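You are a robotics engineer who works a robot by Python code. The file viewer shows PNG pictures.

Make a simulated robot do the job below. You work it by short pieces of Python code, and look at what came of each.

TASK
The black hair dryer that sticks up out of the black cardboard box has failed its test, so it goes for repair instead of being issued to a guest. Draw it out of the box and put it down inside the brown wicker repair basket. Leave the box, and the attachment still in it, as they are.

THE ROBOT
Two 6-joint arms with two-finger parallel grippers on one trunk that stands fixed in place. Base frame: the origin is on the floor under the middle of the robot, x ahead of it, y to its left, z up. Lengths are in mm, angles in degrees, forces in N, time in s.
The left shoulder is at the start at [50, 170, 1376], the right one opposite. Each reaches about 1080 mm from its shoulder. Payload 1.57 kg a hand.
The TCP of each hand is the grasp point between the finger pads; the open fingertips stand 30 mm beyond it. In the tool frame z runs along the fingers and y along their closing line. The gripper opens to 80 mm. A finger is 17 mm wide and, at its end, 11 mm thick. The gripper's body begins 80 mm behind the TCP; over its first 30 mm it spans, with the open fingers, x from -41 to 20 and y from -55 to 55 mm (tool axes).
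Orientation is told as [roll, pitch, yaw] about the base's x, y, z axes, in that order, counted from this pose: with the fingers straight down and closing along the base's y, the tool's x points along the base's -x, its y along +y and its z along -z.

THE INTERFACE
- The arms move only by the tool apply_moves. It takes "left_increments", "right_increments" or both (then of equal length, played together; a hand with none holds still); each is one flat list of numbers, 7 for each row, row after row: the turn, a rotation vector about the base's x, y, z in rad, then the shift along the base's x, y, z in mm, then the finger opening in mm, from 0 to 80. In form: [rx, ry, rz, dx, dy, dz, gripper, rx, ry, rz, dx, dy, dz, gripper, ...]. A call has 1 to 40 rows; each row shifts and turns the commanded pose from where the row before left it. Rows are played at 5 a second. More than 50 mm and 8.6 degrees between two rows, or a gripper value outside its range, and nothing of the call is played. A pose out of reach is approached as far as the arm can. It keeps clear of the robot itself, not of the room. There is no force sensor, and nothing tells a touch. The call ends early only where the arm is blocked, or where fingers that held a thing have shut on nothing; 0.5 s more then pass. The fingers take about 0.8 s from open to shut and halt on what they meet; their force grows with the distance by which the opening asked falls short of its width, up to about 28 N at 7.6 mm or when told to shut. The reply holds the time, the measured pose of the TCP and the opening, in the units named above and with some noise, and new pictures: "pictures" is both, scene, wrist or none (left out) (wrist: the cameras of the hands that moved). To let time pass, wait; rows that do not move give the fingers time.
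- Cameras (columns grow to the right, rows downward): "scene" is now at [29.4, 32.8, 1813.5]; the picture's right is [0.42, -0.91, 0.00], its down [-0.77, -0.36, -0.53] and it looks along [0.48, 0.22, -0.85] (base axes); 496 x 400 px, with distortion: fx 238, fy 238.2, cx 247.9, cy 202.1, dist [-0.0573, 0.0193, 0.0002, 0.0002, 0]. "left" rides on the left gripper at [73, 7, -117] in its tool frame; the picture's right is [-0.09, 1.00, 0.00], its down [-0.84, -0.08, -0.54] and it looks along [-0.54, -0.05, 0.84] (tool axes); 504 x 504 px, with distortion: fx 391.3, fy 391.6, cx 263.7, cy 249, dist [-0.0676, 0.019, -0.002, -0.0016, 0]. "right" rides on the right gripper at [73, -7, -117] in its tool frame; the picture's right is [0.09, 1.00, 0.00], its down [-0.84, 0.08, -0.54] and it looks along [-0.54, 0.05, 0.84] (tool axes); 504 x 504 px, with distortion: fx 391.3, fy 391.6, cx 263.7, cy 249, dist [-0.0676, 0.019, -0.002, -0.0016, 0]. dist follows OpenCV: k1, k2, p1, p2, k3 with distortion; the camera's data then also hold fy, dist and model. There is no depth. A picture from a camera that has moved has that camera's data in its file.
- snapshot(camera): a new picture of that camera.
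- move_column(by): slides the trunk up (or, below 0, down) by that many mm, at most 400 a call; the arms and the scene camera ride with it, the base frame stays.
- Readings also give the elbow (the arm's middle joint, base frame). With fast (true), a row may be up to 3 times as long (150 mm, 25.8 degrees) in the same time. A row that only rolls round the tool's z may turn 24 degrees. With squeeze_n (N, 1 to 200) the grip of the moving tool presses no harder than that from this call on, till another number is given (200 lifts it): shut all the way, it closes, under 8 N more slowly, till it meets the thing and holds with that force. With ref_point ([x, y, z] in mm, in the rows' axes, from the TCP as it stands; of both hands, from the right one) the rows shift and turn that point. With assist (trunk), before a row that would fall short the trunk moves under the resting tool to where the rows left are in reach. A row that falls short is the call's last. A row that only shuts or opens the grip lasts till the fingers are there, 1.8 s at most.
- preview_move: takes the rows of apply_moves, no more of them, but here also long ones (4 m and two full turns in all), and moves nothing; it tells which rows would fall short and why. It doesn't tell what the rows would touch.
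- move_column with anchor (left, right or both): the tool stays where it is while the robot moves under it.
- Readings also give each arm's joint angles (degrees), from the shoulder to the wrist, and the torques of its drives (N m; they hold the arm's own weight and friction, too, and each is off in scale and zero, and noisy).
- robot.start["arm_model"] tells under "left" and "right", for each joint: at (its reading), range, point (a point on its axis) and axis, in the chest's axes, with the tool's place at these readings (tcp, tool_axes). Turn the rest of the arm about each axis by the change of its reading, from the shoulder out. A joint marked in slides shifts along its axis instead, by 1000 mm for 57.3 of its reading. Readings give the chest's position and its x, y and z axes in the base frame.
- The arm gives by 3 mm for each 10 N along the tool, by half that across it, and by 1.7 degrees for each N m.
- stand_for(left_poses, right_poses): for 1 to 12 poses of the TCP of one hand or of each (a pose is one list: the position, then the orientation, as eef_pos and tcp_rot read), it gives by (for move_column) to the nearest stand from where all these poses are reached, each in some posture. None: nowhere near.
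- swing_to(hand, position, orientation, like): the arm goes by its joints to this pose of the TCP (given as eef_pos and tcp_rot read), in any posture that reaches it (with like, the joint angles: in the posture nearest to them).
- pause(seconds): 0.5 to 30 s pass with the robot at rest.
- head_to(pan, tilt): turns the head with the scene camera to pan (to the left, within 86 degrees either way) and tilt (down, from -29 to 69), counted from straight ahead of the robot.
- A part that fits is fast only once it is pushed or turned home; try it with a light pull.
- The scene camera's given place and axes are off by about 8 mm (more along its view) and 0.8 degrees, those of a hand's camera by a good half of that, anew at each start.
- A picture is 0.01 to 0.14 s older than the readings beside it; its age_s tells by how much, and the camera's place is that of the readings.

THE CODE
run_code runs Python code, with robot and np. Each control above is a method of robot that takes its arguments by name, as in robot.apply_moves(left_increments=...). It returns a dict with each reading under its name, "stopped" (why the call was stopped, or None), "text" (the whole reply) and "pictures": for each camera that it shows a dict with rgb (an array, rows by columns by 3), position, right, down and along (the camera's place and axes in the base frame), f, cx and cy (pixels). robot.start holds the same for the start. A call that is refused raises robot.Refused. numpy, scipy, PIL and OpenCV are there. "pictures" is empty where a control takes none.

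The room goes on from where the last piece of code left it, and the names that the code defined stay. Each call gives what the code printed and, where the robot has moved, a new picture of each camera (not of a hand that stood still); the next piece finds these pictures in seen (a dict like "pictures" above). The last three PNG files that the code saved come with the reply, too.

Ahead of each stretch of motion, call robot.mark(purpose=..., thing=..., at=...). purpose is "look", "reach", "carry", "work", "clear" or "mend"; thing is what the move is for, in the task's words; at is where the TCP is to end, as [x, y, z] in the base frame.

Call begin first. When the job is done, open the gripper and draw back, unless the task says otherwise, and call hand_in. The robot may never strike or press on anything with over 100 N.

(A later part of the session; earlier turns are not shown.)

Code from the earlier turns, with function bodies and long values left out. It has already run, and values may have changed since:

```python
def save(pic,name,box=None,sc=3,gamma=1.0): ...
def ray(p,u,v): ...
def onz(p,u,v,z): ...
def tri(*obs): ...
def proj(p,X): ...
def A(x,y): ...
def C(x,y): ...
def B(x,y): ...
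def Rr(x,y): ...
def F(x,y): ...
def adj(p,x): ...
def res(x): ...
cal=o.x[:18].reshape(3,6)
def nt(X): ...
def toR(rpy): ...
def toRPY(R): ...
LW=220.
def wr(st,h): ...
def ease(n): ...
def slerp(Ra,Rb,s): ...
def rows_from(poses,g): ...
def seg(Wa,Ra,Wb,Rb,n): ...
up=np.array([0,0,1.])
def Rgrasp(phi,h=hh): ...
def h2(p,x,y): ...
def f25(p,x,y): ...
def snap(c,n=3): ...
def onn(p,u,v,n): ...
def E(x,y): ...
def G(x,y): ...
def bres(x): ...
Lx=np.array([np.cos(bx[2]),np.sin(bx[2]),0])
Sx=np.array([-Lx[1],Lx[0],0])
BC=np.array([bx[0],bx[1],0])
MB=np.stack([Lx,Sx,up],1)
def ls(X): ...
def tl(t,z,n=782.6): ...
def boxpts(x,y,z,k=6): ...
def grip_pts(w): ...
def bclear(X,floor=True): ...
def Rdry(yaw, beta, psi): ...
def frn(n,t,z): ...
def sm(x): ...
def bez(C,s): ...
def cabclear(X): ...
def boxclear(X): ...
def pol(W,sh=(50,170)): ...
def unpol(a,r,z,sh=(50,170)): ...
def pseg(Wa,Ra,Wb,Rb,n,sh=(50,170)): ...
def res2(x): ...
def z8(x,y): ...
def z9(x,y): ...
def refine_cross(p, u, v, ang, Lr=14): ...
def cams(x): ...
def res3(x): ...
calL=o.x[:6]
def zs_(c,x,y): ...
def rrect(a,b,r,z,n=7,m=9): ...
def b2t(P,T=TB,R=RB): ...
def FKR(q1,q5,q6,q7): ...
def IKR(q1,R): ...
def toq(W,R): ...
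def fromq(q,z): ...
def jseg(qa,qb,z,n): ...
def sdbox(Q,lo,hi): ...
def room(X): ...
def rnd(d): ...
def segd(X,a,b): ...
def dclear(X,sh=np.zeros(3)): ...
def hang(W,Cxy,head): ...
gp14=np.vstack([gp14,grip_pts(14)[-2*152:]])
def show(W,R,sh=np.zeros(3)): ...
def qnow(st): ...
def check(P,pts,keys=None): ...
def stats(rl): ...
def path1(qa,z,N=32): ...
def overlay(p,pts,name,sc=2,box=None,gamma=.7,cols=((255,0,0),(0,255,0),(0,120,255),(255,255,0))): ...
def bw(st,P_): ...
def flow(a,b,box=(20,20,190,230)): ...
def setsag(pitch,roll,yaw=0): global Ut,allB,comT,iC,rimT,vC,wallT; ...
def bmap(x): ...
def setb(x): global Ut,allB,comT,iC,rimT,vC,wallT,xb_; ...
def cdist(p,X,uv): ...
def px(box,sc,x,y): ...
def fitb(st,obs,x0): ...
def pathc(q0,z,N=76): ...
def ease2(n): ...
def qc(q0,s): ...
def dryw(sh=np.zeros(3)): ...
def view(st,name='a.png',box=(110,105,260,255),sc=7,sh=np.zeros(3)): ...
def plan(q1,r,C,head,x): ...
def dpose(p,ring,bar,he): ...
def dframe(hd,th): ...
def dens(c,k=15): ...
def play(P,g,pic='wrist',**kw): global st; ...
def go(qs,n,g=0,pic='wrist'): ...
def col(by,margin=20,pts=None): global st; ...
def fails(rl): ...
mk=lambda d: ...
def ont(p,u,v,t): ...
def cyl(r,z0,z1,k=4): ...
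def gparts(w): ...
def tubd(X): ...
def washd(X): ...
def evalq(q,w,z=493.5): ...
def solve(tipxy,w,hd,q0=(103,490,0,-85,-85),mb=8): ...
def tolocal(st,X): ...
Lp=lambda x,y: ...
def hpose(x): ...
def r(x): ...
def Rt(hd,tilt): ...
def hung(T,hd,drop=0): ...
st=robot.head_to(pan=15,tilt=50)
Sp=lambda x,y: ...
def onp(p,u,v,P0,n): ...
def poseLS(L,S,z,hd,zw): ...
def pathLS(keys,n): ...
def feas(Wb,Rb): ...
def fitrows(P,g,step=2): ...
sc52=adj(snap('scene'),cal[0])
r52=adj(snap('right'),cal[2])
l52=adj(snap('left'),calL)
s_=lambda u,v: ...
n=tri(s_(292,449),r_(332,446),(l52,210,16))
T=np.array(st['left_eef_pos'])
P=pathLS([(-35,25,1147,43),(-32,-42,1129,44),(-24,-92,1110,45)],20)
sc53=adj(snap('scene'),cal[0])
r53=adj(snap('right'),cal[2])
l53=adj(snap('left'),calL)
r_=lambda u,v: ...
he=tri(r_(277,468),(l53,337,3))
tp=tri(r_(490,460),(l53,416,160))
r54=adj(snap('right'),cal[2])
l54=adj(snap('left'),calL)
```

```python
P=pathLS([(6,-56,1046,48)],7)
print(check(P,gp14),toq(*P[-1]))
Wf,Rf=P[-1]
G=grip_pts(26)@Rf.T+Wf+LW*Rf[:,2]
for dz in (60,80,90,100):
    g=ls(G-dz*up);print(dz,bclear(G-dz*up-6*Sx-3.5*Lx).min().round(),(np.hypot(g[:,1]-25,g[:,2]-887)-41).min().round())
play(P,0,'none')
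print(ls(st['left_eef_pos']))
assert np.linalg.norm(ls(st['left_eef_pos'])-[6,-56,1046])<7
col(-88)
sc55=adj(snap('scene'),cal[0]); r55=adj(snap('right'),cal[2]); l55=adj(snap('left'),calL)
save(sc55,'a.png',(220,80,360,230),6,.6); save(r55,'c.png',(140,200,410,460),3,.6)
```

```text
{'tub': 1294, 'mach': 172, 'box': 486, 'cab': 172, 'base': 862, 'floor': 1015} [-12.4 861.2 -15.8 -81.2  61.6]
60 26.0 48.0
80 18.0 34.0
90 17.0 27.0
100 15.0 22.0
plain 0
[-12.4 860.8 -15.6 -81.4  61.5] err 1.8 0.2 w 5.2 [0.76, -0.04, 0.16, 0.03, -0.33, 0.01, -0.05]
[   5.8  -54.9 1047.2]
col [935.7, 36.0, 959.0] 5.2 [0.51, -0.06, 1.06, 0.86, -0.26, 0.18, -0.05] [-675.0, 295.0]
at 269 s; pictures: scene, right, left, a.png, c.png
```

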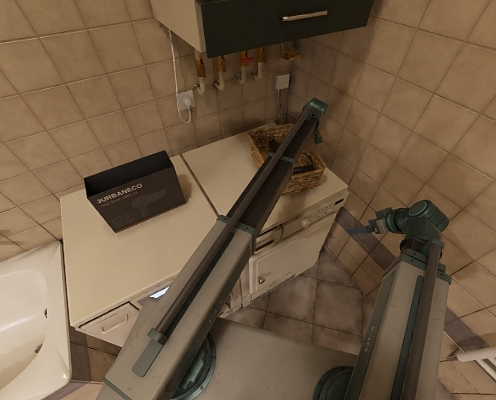

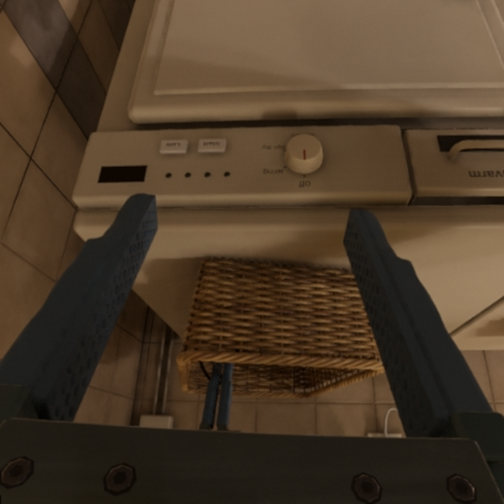

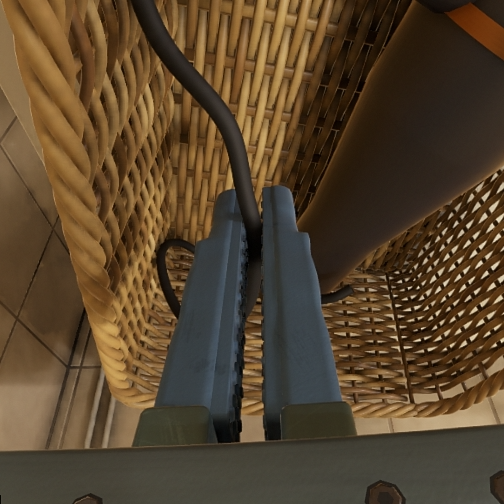

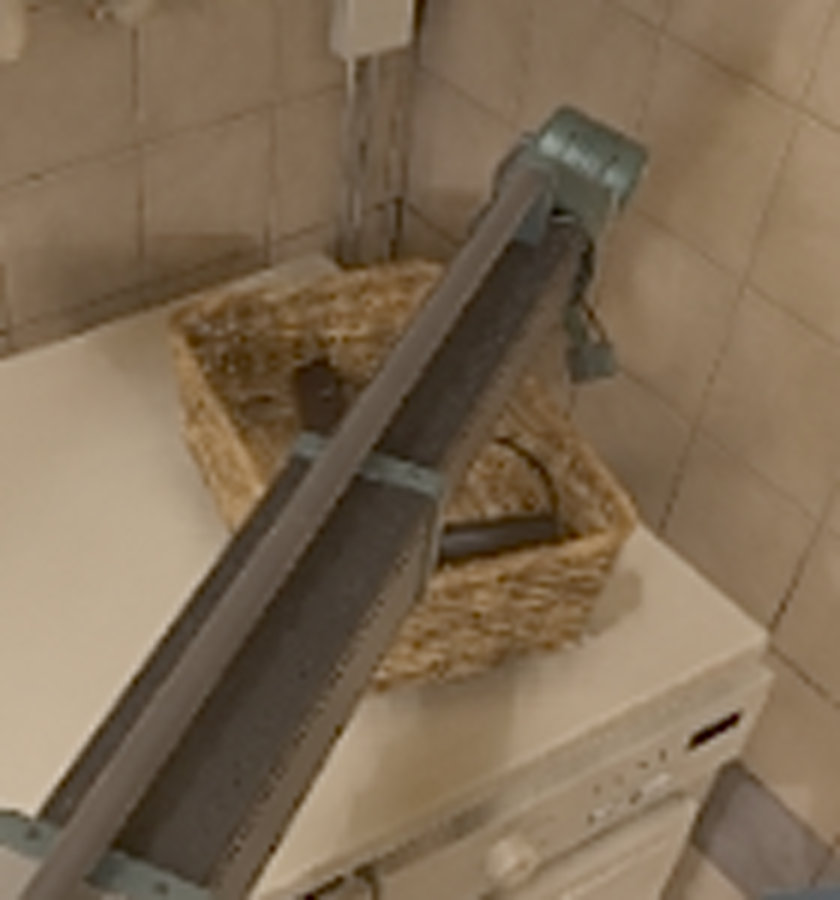

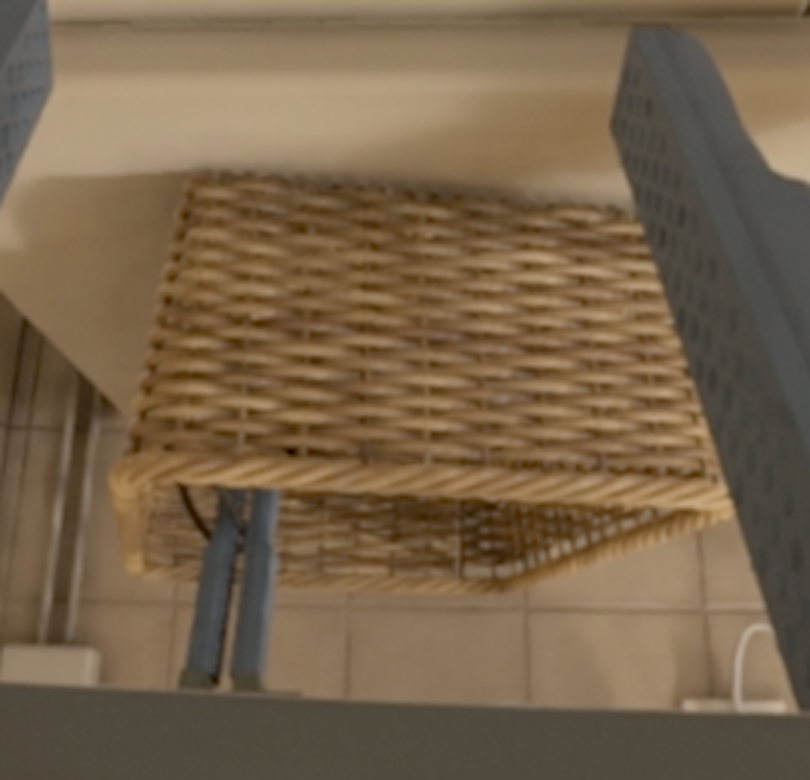

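```python
T=np.array(st['left_eef_pos'])
robot.mark(purpose='clear',thing='black hair dryer',at=[float(T[0]),float(T[1]),float(T[2]+190)])
st=robot.apply_moves(left_increments=[0,0,0,0,0,0,32],pictures='wrist')
print(st['stopped'],st['left_width'],st['left_eef_pos'])
save(st['pictures']['left'],'b.png',None,1,.6)
assert st['left_width']>28 and not st['stopped']
col(190)
sc56=adj(snap('scene'),cal[0]); r56=adj(snap('right'),cal[2]); l56=adj(snap('left'),calL)
save(sc56,'a.png',(220,100,350,240),6,.6); save(r56,'c.png',(140,110,410,380),3,.6)
```

```text
None 32.2 [936.1, 35.6, 958.7]
Traceback (most recent call last):
  File "code101", line 7, in <module>
    col(190)
    ~~~^^^^^
  File "code63", line 27, in col
    assert min(ck.values())>=margin,ck
           ^^^^^^^^^^^^^^^^^^^^^^^^
AssertionError: {'tub': 1253, 'mach': 84, 'box': 479, 'cab': -15, 'base': 878, 'floor': 927}
at 270 s; pictures: scene, left, b.png
```

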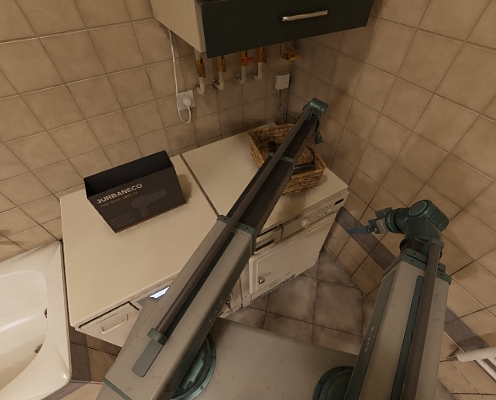

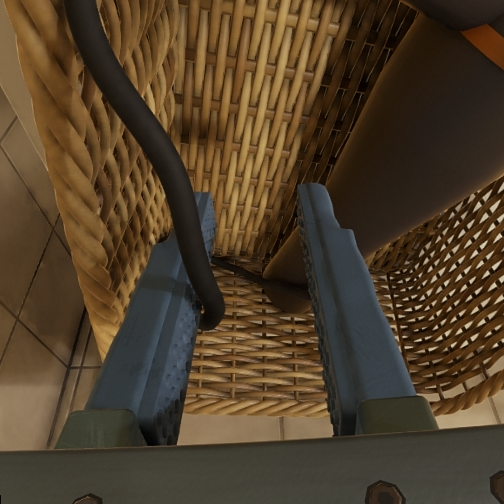

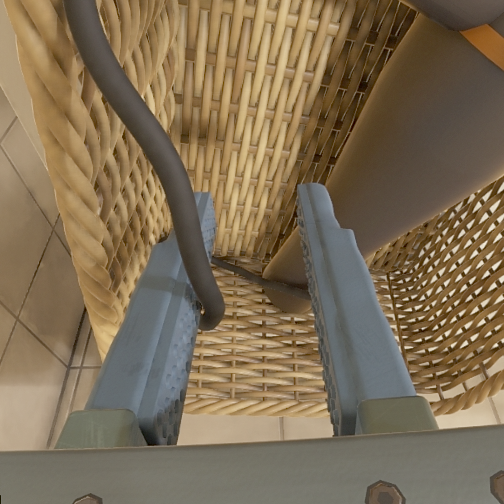

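```python
robot.mark(purpose='clear',thing='black hair dryer',at=[float(T[0]),float(T[1]),float(T[2]+110)])
col(110,margin=50)
sc56=adj(snap('scene'),cal[0]); r56=adj(snap('right'),cal[2]); l56=adj(snap('left'),calL)
save(sc56,'a.png',(220,90,350,230),6,.6); save(r56,'c.png',(140,160,410,430),3,.6)
```

```text
col [935.6, 37.0, 1071.4] 32.2 [0.1, -0.06, 0.21, -0.11, -0.19, 0.07, -0.04] [-785.0, 185.0]
at 272 s; pictures: scene, right, left, a.png, c.png
```

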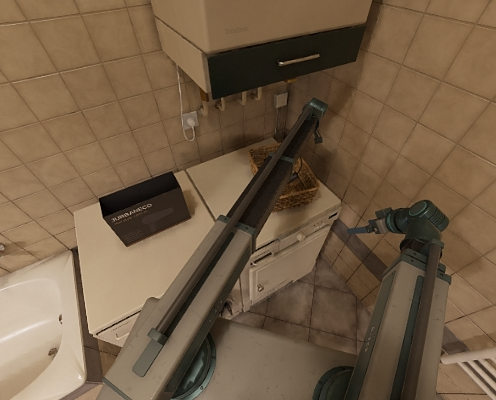

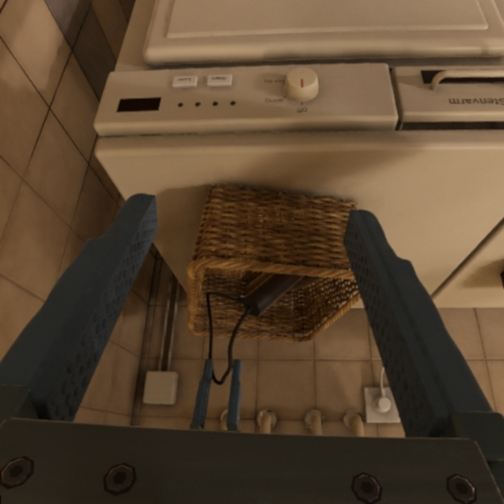

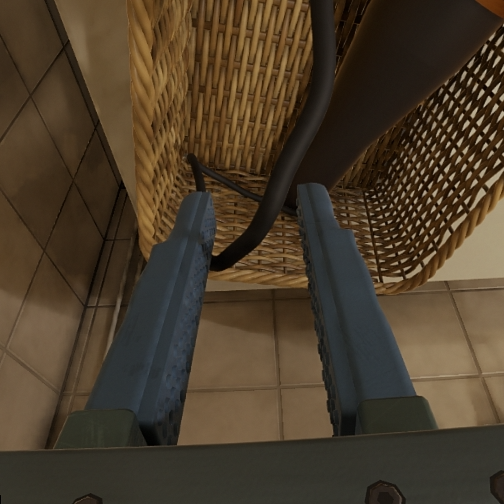

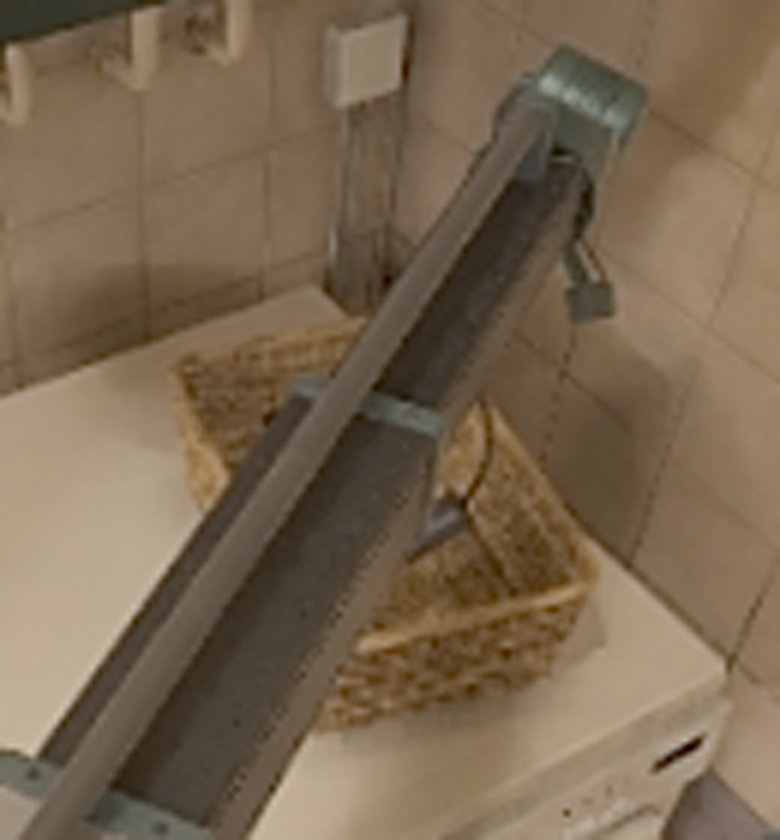

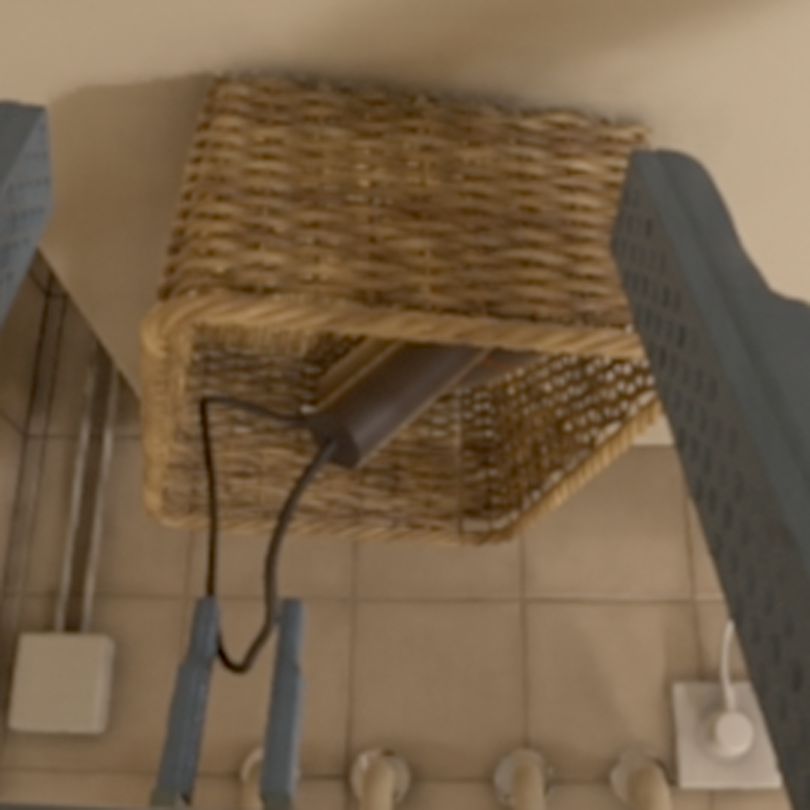

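```python
r_=lambda u,v:(r56,140+u/3-.5,160+v/3-.5); s_=lambda u,v:(sc56,220+u/6-.5,90+v/6-.5)
W,R=wr(st,'left');T=W+LW*R[:,2]
for nm,x in [('uturn',tri(r_(204,400),(l56,191,157))),('apex',tri(r_(238,668),(l56,225,262))),('finger',tri(r_(220,655),(l56,211,264))),('he',tri(r_(333,442),s_(464,505)))]:
    print(nm,ls(x[0]),x[1],'tool',(x[0]-T)@R)
print(ls(T))
save(l56,'a.png',(140,110,380,330),4,.55); save(r56,'b.png',(180,280,280,410),7,.6)
```

```text
uturn [ 98.1 -81.9 910.1] [1.7, 1.7] tool [-26.8 -52.7 178.2]
apex [   5.7  -59.6 1078.1] [5.4, 5.4] tool [-0.1 -5.3 -7. ]
finger [  16.3  -65.8 1071.3] [3.0, 3.0] tool [ -6.  -14.2   2.1]
he [-91.2 -27.1 991.2] [1.1, 1.1] tool [106.4  53.2  49.9]
[   6.2  -53.9 1071.4]
at 272 s; pictures: a.png, b.png
```

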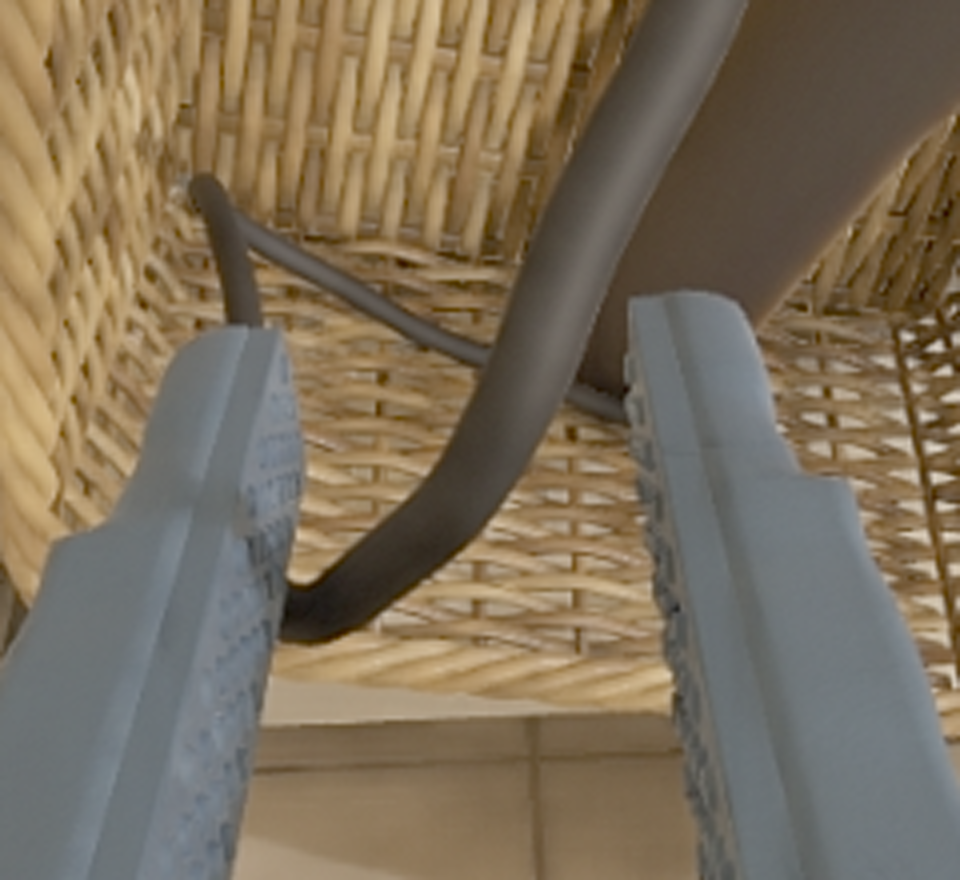

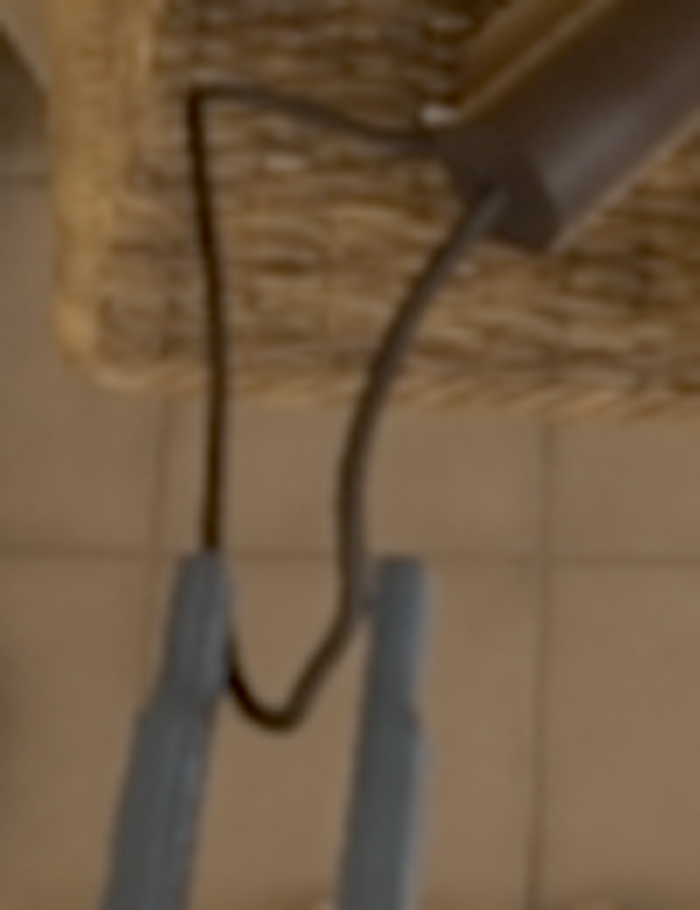

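```python
qa,z=qnow(st);qb=np.array([-17.2,861,-15.6,-90,62])
P=jseg(qa,qb,z,11);Tf=P[-1][0]+LW*P[-1][1][:,2]
g80=grip_pts(80)
print(ls(Tf),check(P,g80),max(nt(x)[1] for x in g80@P[-1][1].T+Tf))
robot.mark(purpose='clear',thing='black hair dryer',at=[float(v) for v in Tf])
play(P,np.linspace(36,76,11),'none')
sc57=adj(snap('scene'),cal[0]); r57=adj(snap('right'),cal[2]); l57=adj(snap('left'),calL)
save(sc57,'a.png',(220,90,350,230),6,.6); save(r57,'c.png',(110,160,380,430),3,.6)
```

```text
[ -66.7  -85.6 1068.9] {'tub': 1272, 'mach': 189, 'box': 478, 'cab': 62, 'base': 845, 'floor': 1032} 727.8848254595667
plain 0
[-17.4 860.4 -15.7 -89.9  62.4] err 4.2 0.3 w 76.6 [-0.25, -0.04, 0.32, 0.15, -0.17, -0.02, 0.0]
at 274 s; pictures: scene, left, a.png, c.png
```

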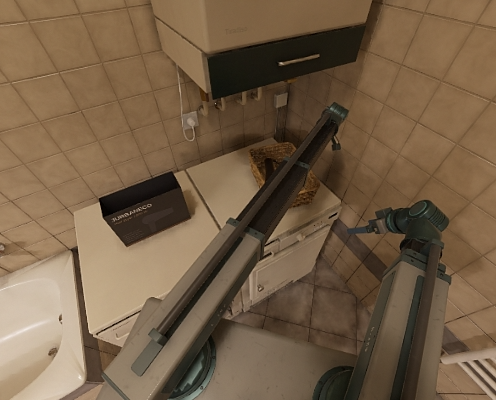

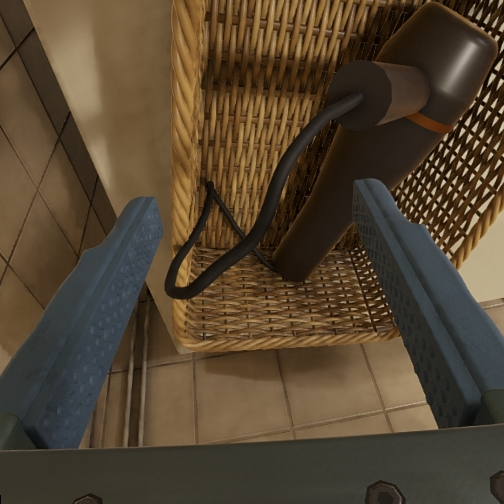

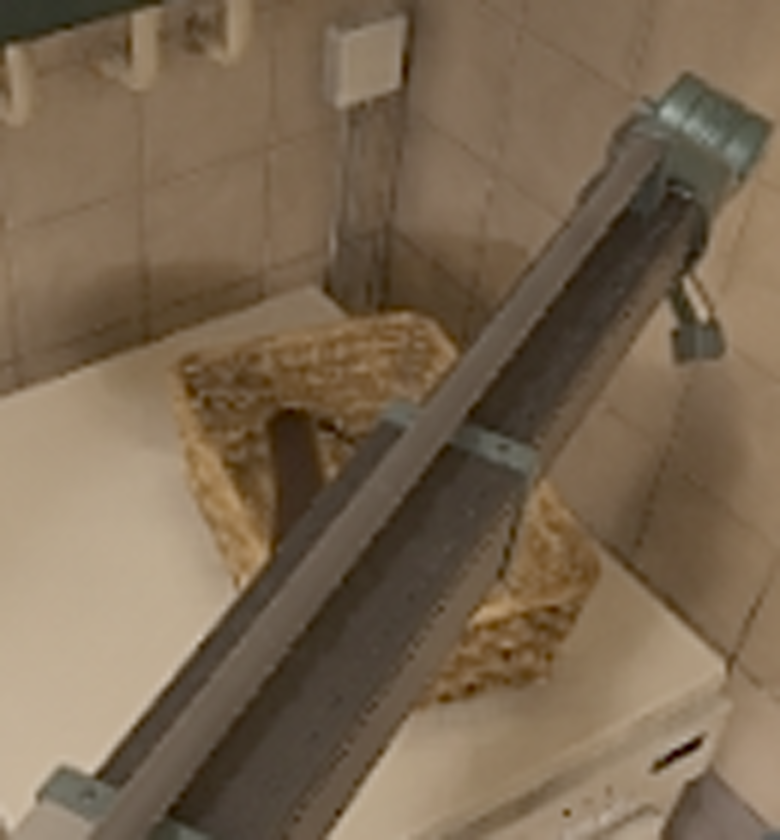

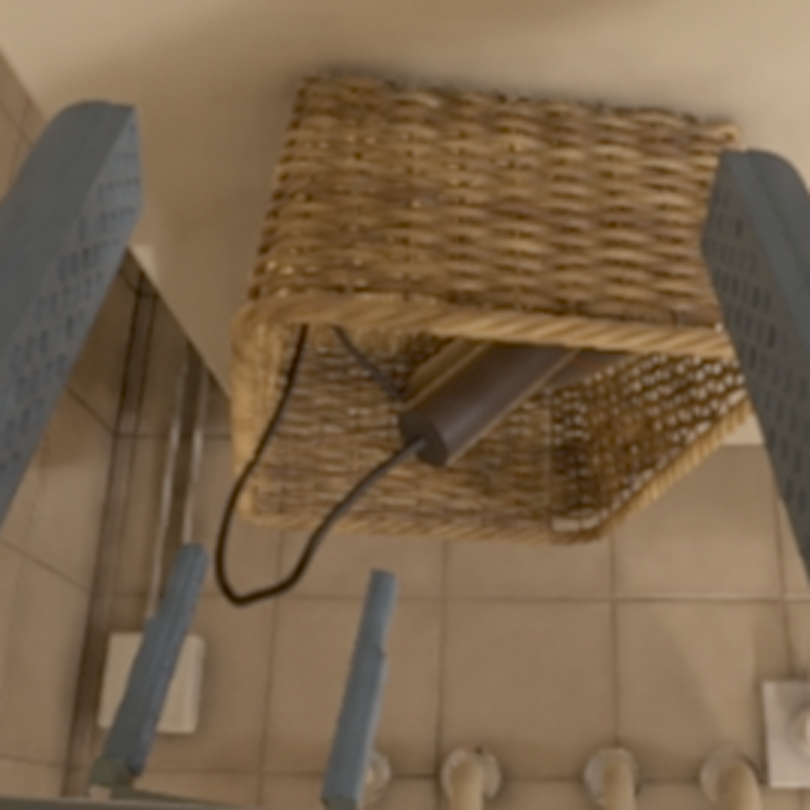

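```python
st=robot.pause(seconds=2)
sc58=adj(snap('scene'),cal[0]); r58=adj(snap('right'),cal[2]); l58=adj(snap('left'),calL)
r_=lambda u,v:(r57,110+u/3-.5,160+v/3-.5); s_=lambda u,v:(sc57,220+u/6-.5,90+v/6-.5)
for nm,x in [('apex',tri(r_(232,598),(l57,174,292))),('he',tri(r_(424,440),(l57,360,97))),('nozzle',tri(s_(291,412),(l57,291,280)))]:
    print(nm,ls(x[0]),x[1])
for z in (885,900,915): print('rear',ls(onz(l57,468,18,z)),'uturn',ls(onz(l57,209,183,z-33)))
d=np.abs(l58['rgb']-l57['rgb']).mean(2); print(d.mean(),np.percentile(d,99.9))
save(l58,'a.png',None,2,.55); save(np.clip(d*6,0,255),'b.png',None,1)
```

```text
apex [ -26.9 -109.3 1053.5] [5.5, 5.5]
he [-89.3 -27.5 988.1] [1.8, 1.8]
nozzle [161.2  12.  889. ] [1.1, 1.1]
rear [-112.3   82.2  885. ] uturn [ 62.8 -83.1 852. ]
rear [-114.9   71.4  900. ] uturn [ 51.9 -84.7 867. ]
rear [-117.4   60.6  915. ] uturn [ 41.  -86.2 882. ]
5.048726151983427 37.88888888888889
at 276 s; pictures: scene, a.png, b.png
```

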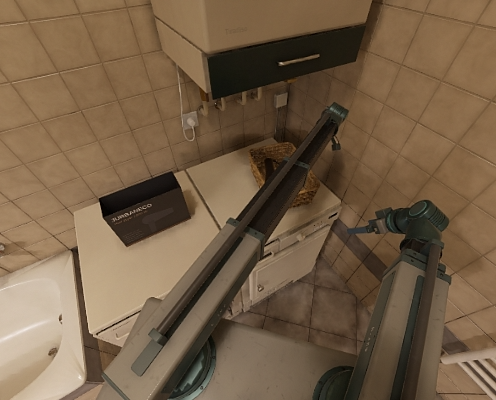

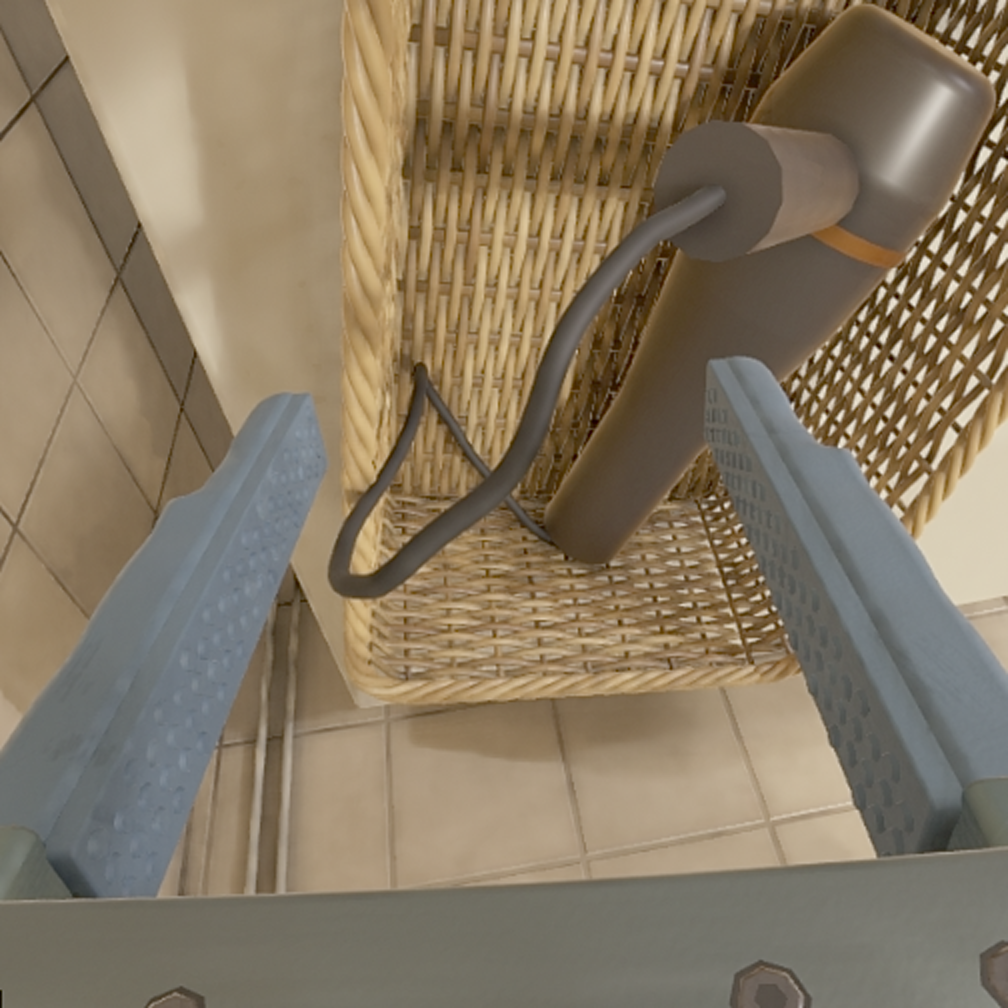

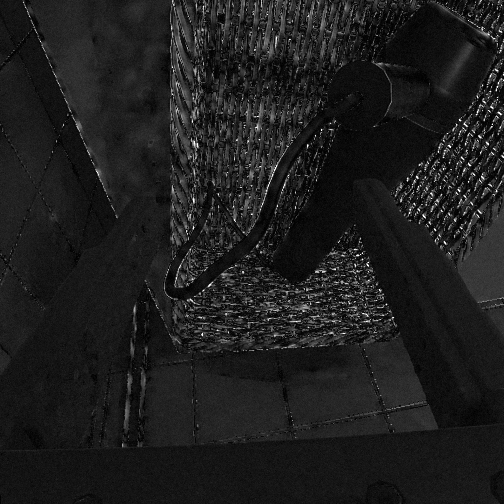

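```python
qa,z=qnow(st);qb=np.array([-6,500,-15.6,-90,55])
Wf,Rf=fromq(qb,z+50);Tf=Wf+LW*Rf[:,2]
ck=check(jseg(qa,qb,z+50,14),g80);print(ck,Tf);assert min(ck.values())>25
robot.mark(purpose='clear',thing='black hair dryer',at=[float(v) for v in Tf])
col(50,margin=25)
assert st['left_eef_pos'][2]>1112
go([qb],14,80,'none')
sc59=adj(snap('scene'),cal[0]); r59=adj(snap('right'),cal[2]); l59=adj(snap('left'),calL)
save(sc59,'a.png',(60,110,360,300),3,.65); save(sc59,'b.png',(235,130,335,230),8,.6); save(r59,'c.png',(140,120,410,390),3,.6)
```

```text
{'tub': 978, 'mach': 234, 'box': 230, 'cab': 49, 'base': 520, 'floor': 1077} [ 553.4  176.6 1115.6]
col [889.6, -31.1, 1114.5] 76.6 [0.08, -0.04, -0.16, -0.36, -0.28, 0.0, 0.0] [-835.0, 135.0]
plain 0
[ -5.8 496.8 -15.6 -89.7  54.8] err 4.6 0.3 w 80.2 [0.38, -0.04, 0.47, 0.02, -0.31, -0.08, -0.03]
at 281 s; pictures: scene, right, left, a.png, b.png, c.png
```

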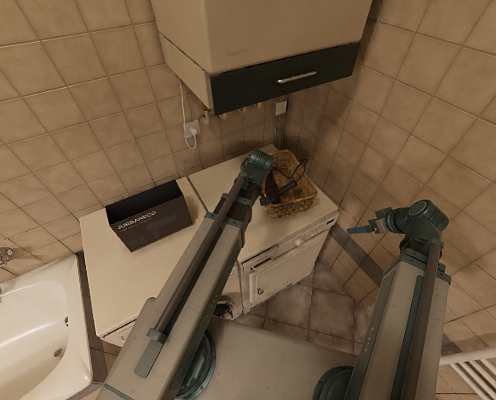

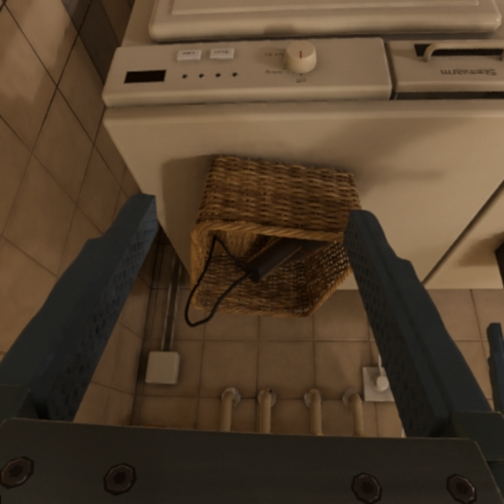

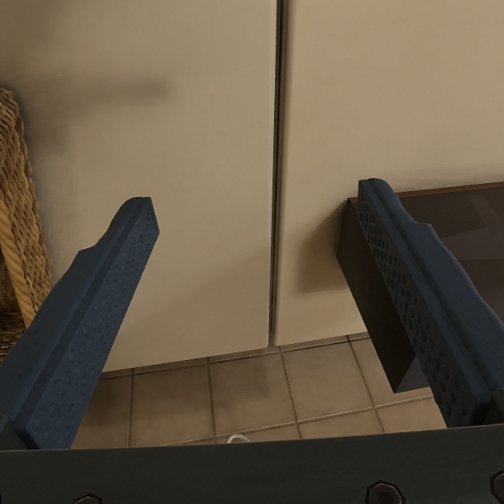

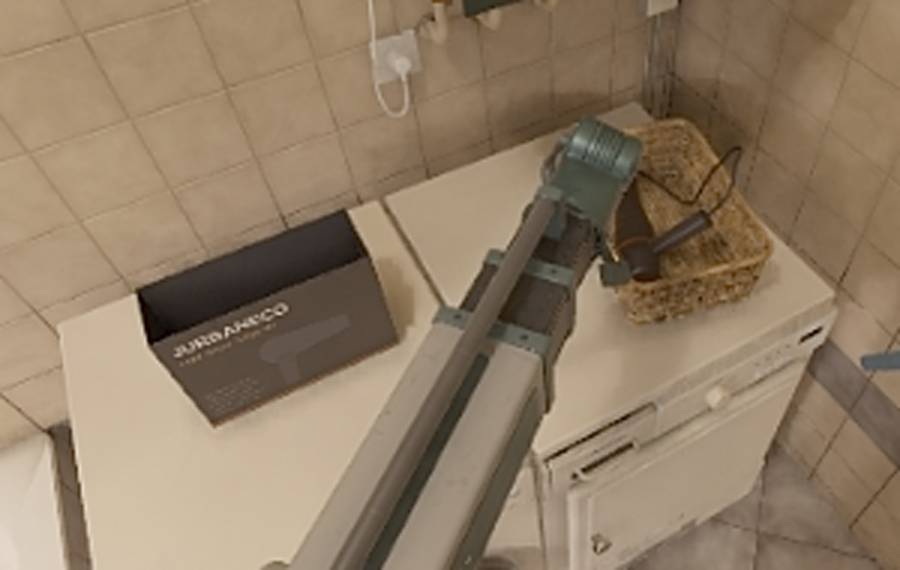

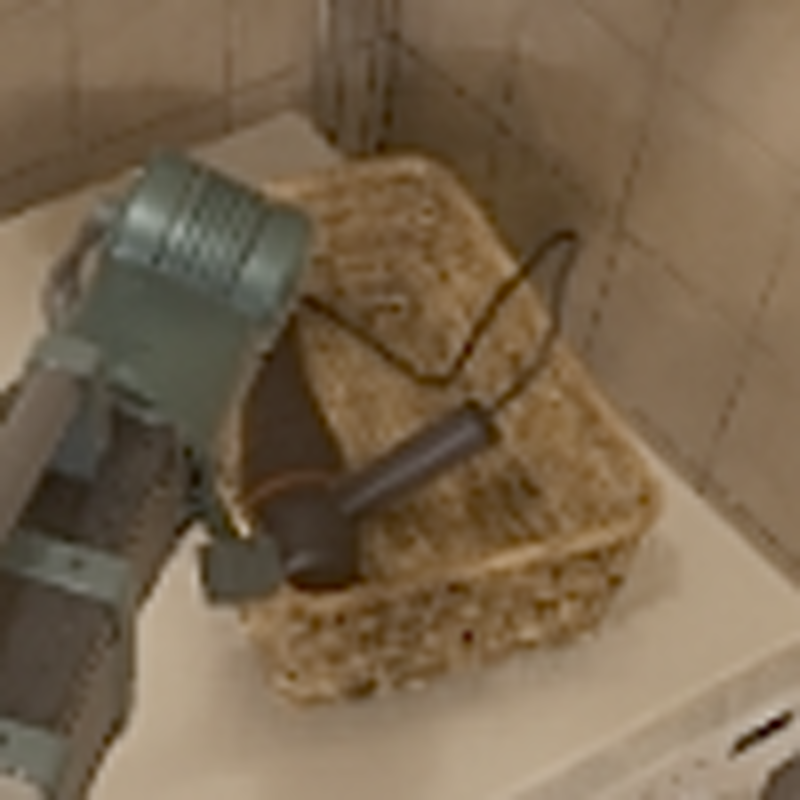

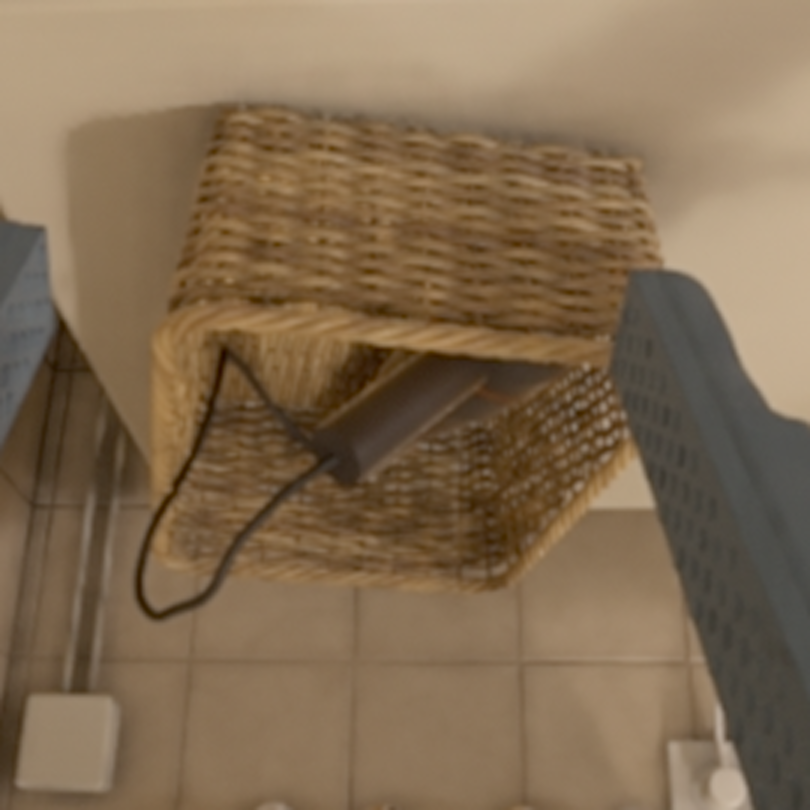

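```python
p0=adj(robot.start['pictures']['scene'],cal[0])
rim=np.array([BC+MB@np.array([a,b,962.]) for a,b in [(x,s*120) for x in np.linspace(-150,150,9) for s in(-1,1)]+[(s*175,y) for y in np.linspace(-95,95,6) for s in(-1,1)]])
bx=np.array([frn(n_,t_,z_) for n_ in (727,834) for t_ in (-195,100) for z_ in (843,1058)])
def crop(p):
    u=proj(p,np.vstack([rim,bx]));return (max(0,int(u[:,0].min()-30)),max(0,int(u[:,1].min()-30)),min(496,int(u[:,0].max()+30)),min(400,int(u[:,1].max()+90)))
overlay(p0,[rim,bx],'a.png',3,crop(p0)); overlay(sc59,[rim,bx],'b.png',3,crop(sc59))
save(sc55,'c.png',(80,260,200,350),7,.7)
r_=lambda u,v:(r59,140+u/3-.5,120+v/3-.5); s_=lambda u,v:(sc59,235+u/8-.5,130+v/8-.5)
for nm,x in [('he',tri(r_(333,458),s_(487,418))),('apex',tri(r_(152,613),s_(571,235))),('uturn',tri(r_(225,350),s_(443,380)))]: print(nm,ls(x[0]),x[1])
```

```text
he [-91.7 -28.8 992.1] [0.8, 0.8]
apex [ -20.6 -104.5 1053.3] [0.8, 0.8]
uturn [ 54.5 -80.  868. ] [1.4, 1.4]
at 281 s; pictures: a.png, b.png, c.png
```

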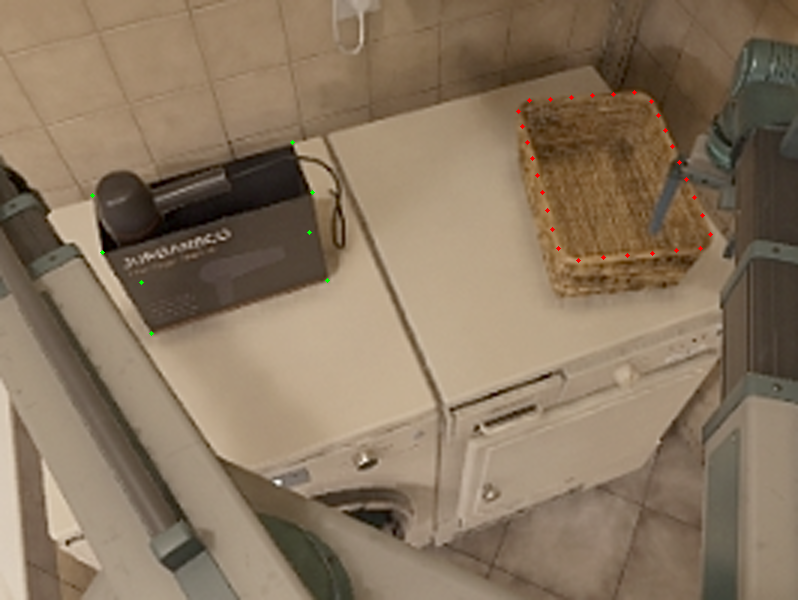

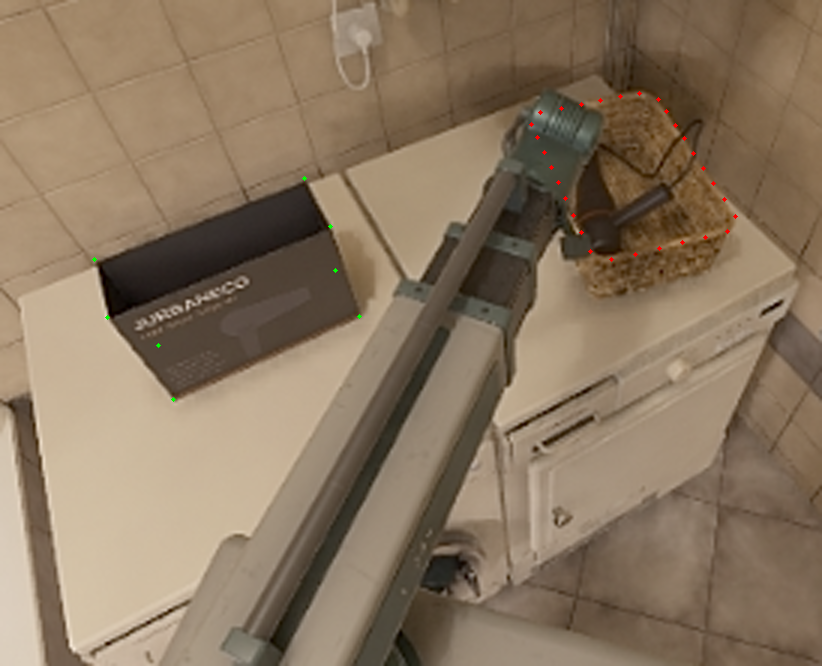

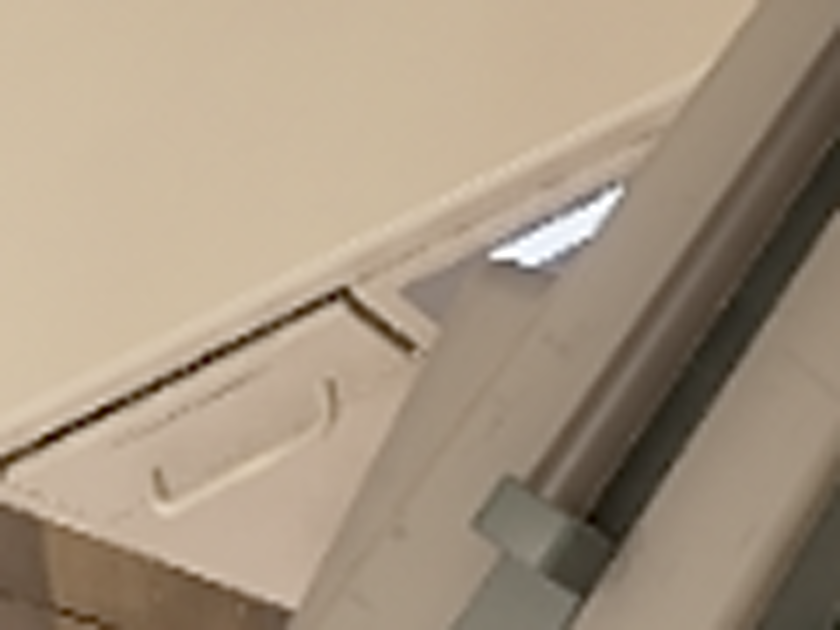

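Request:
hand_in()

```text
Handed in.
```

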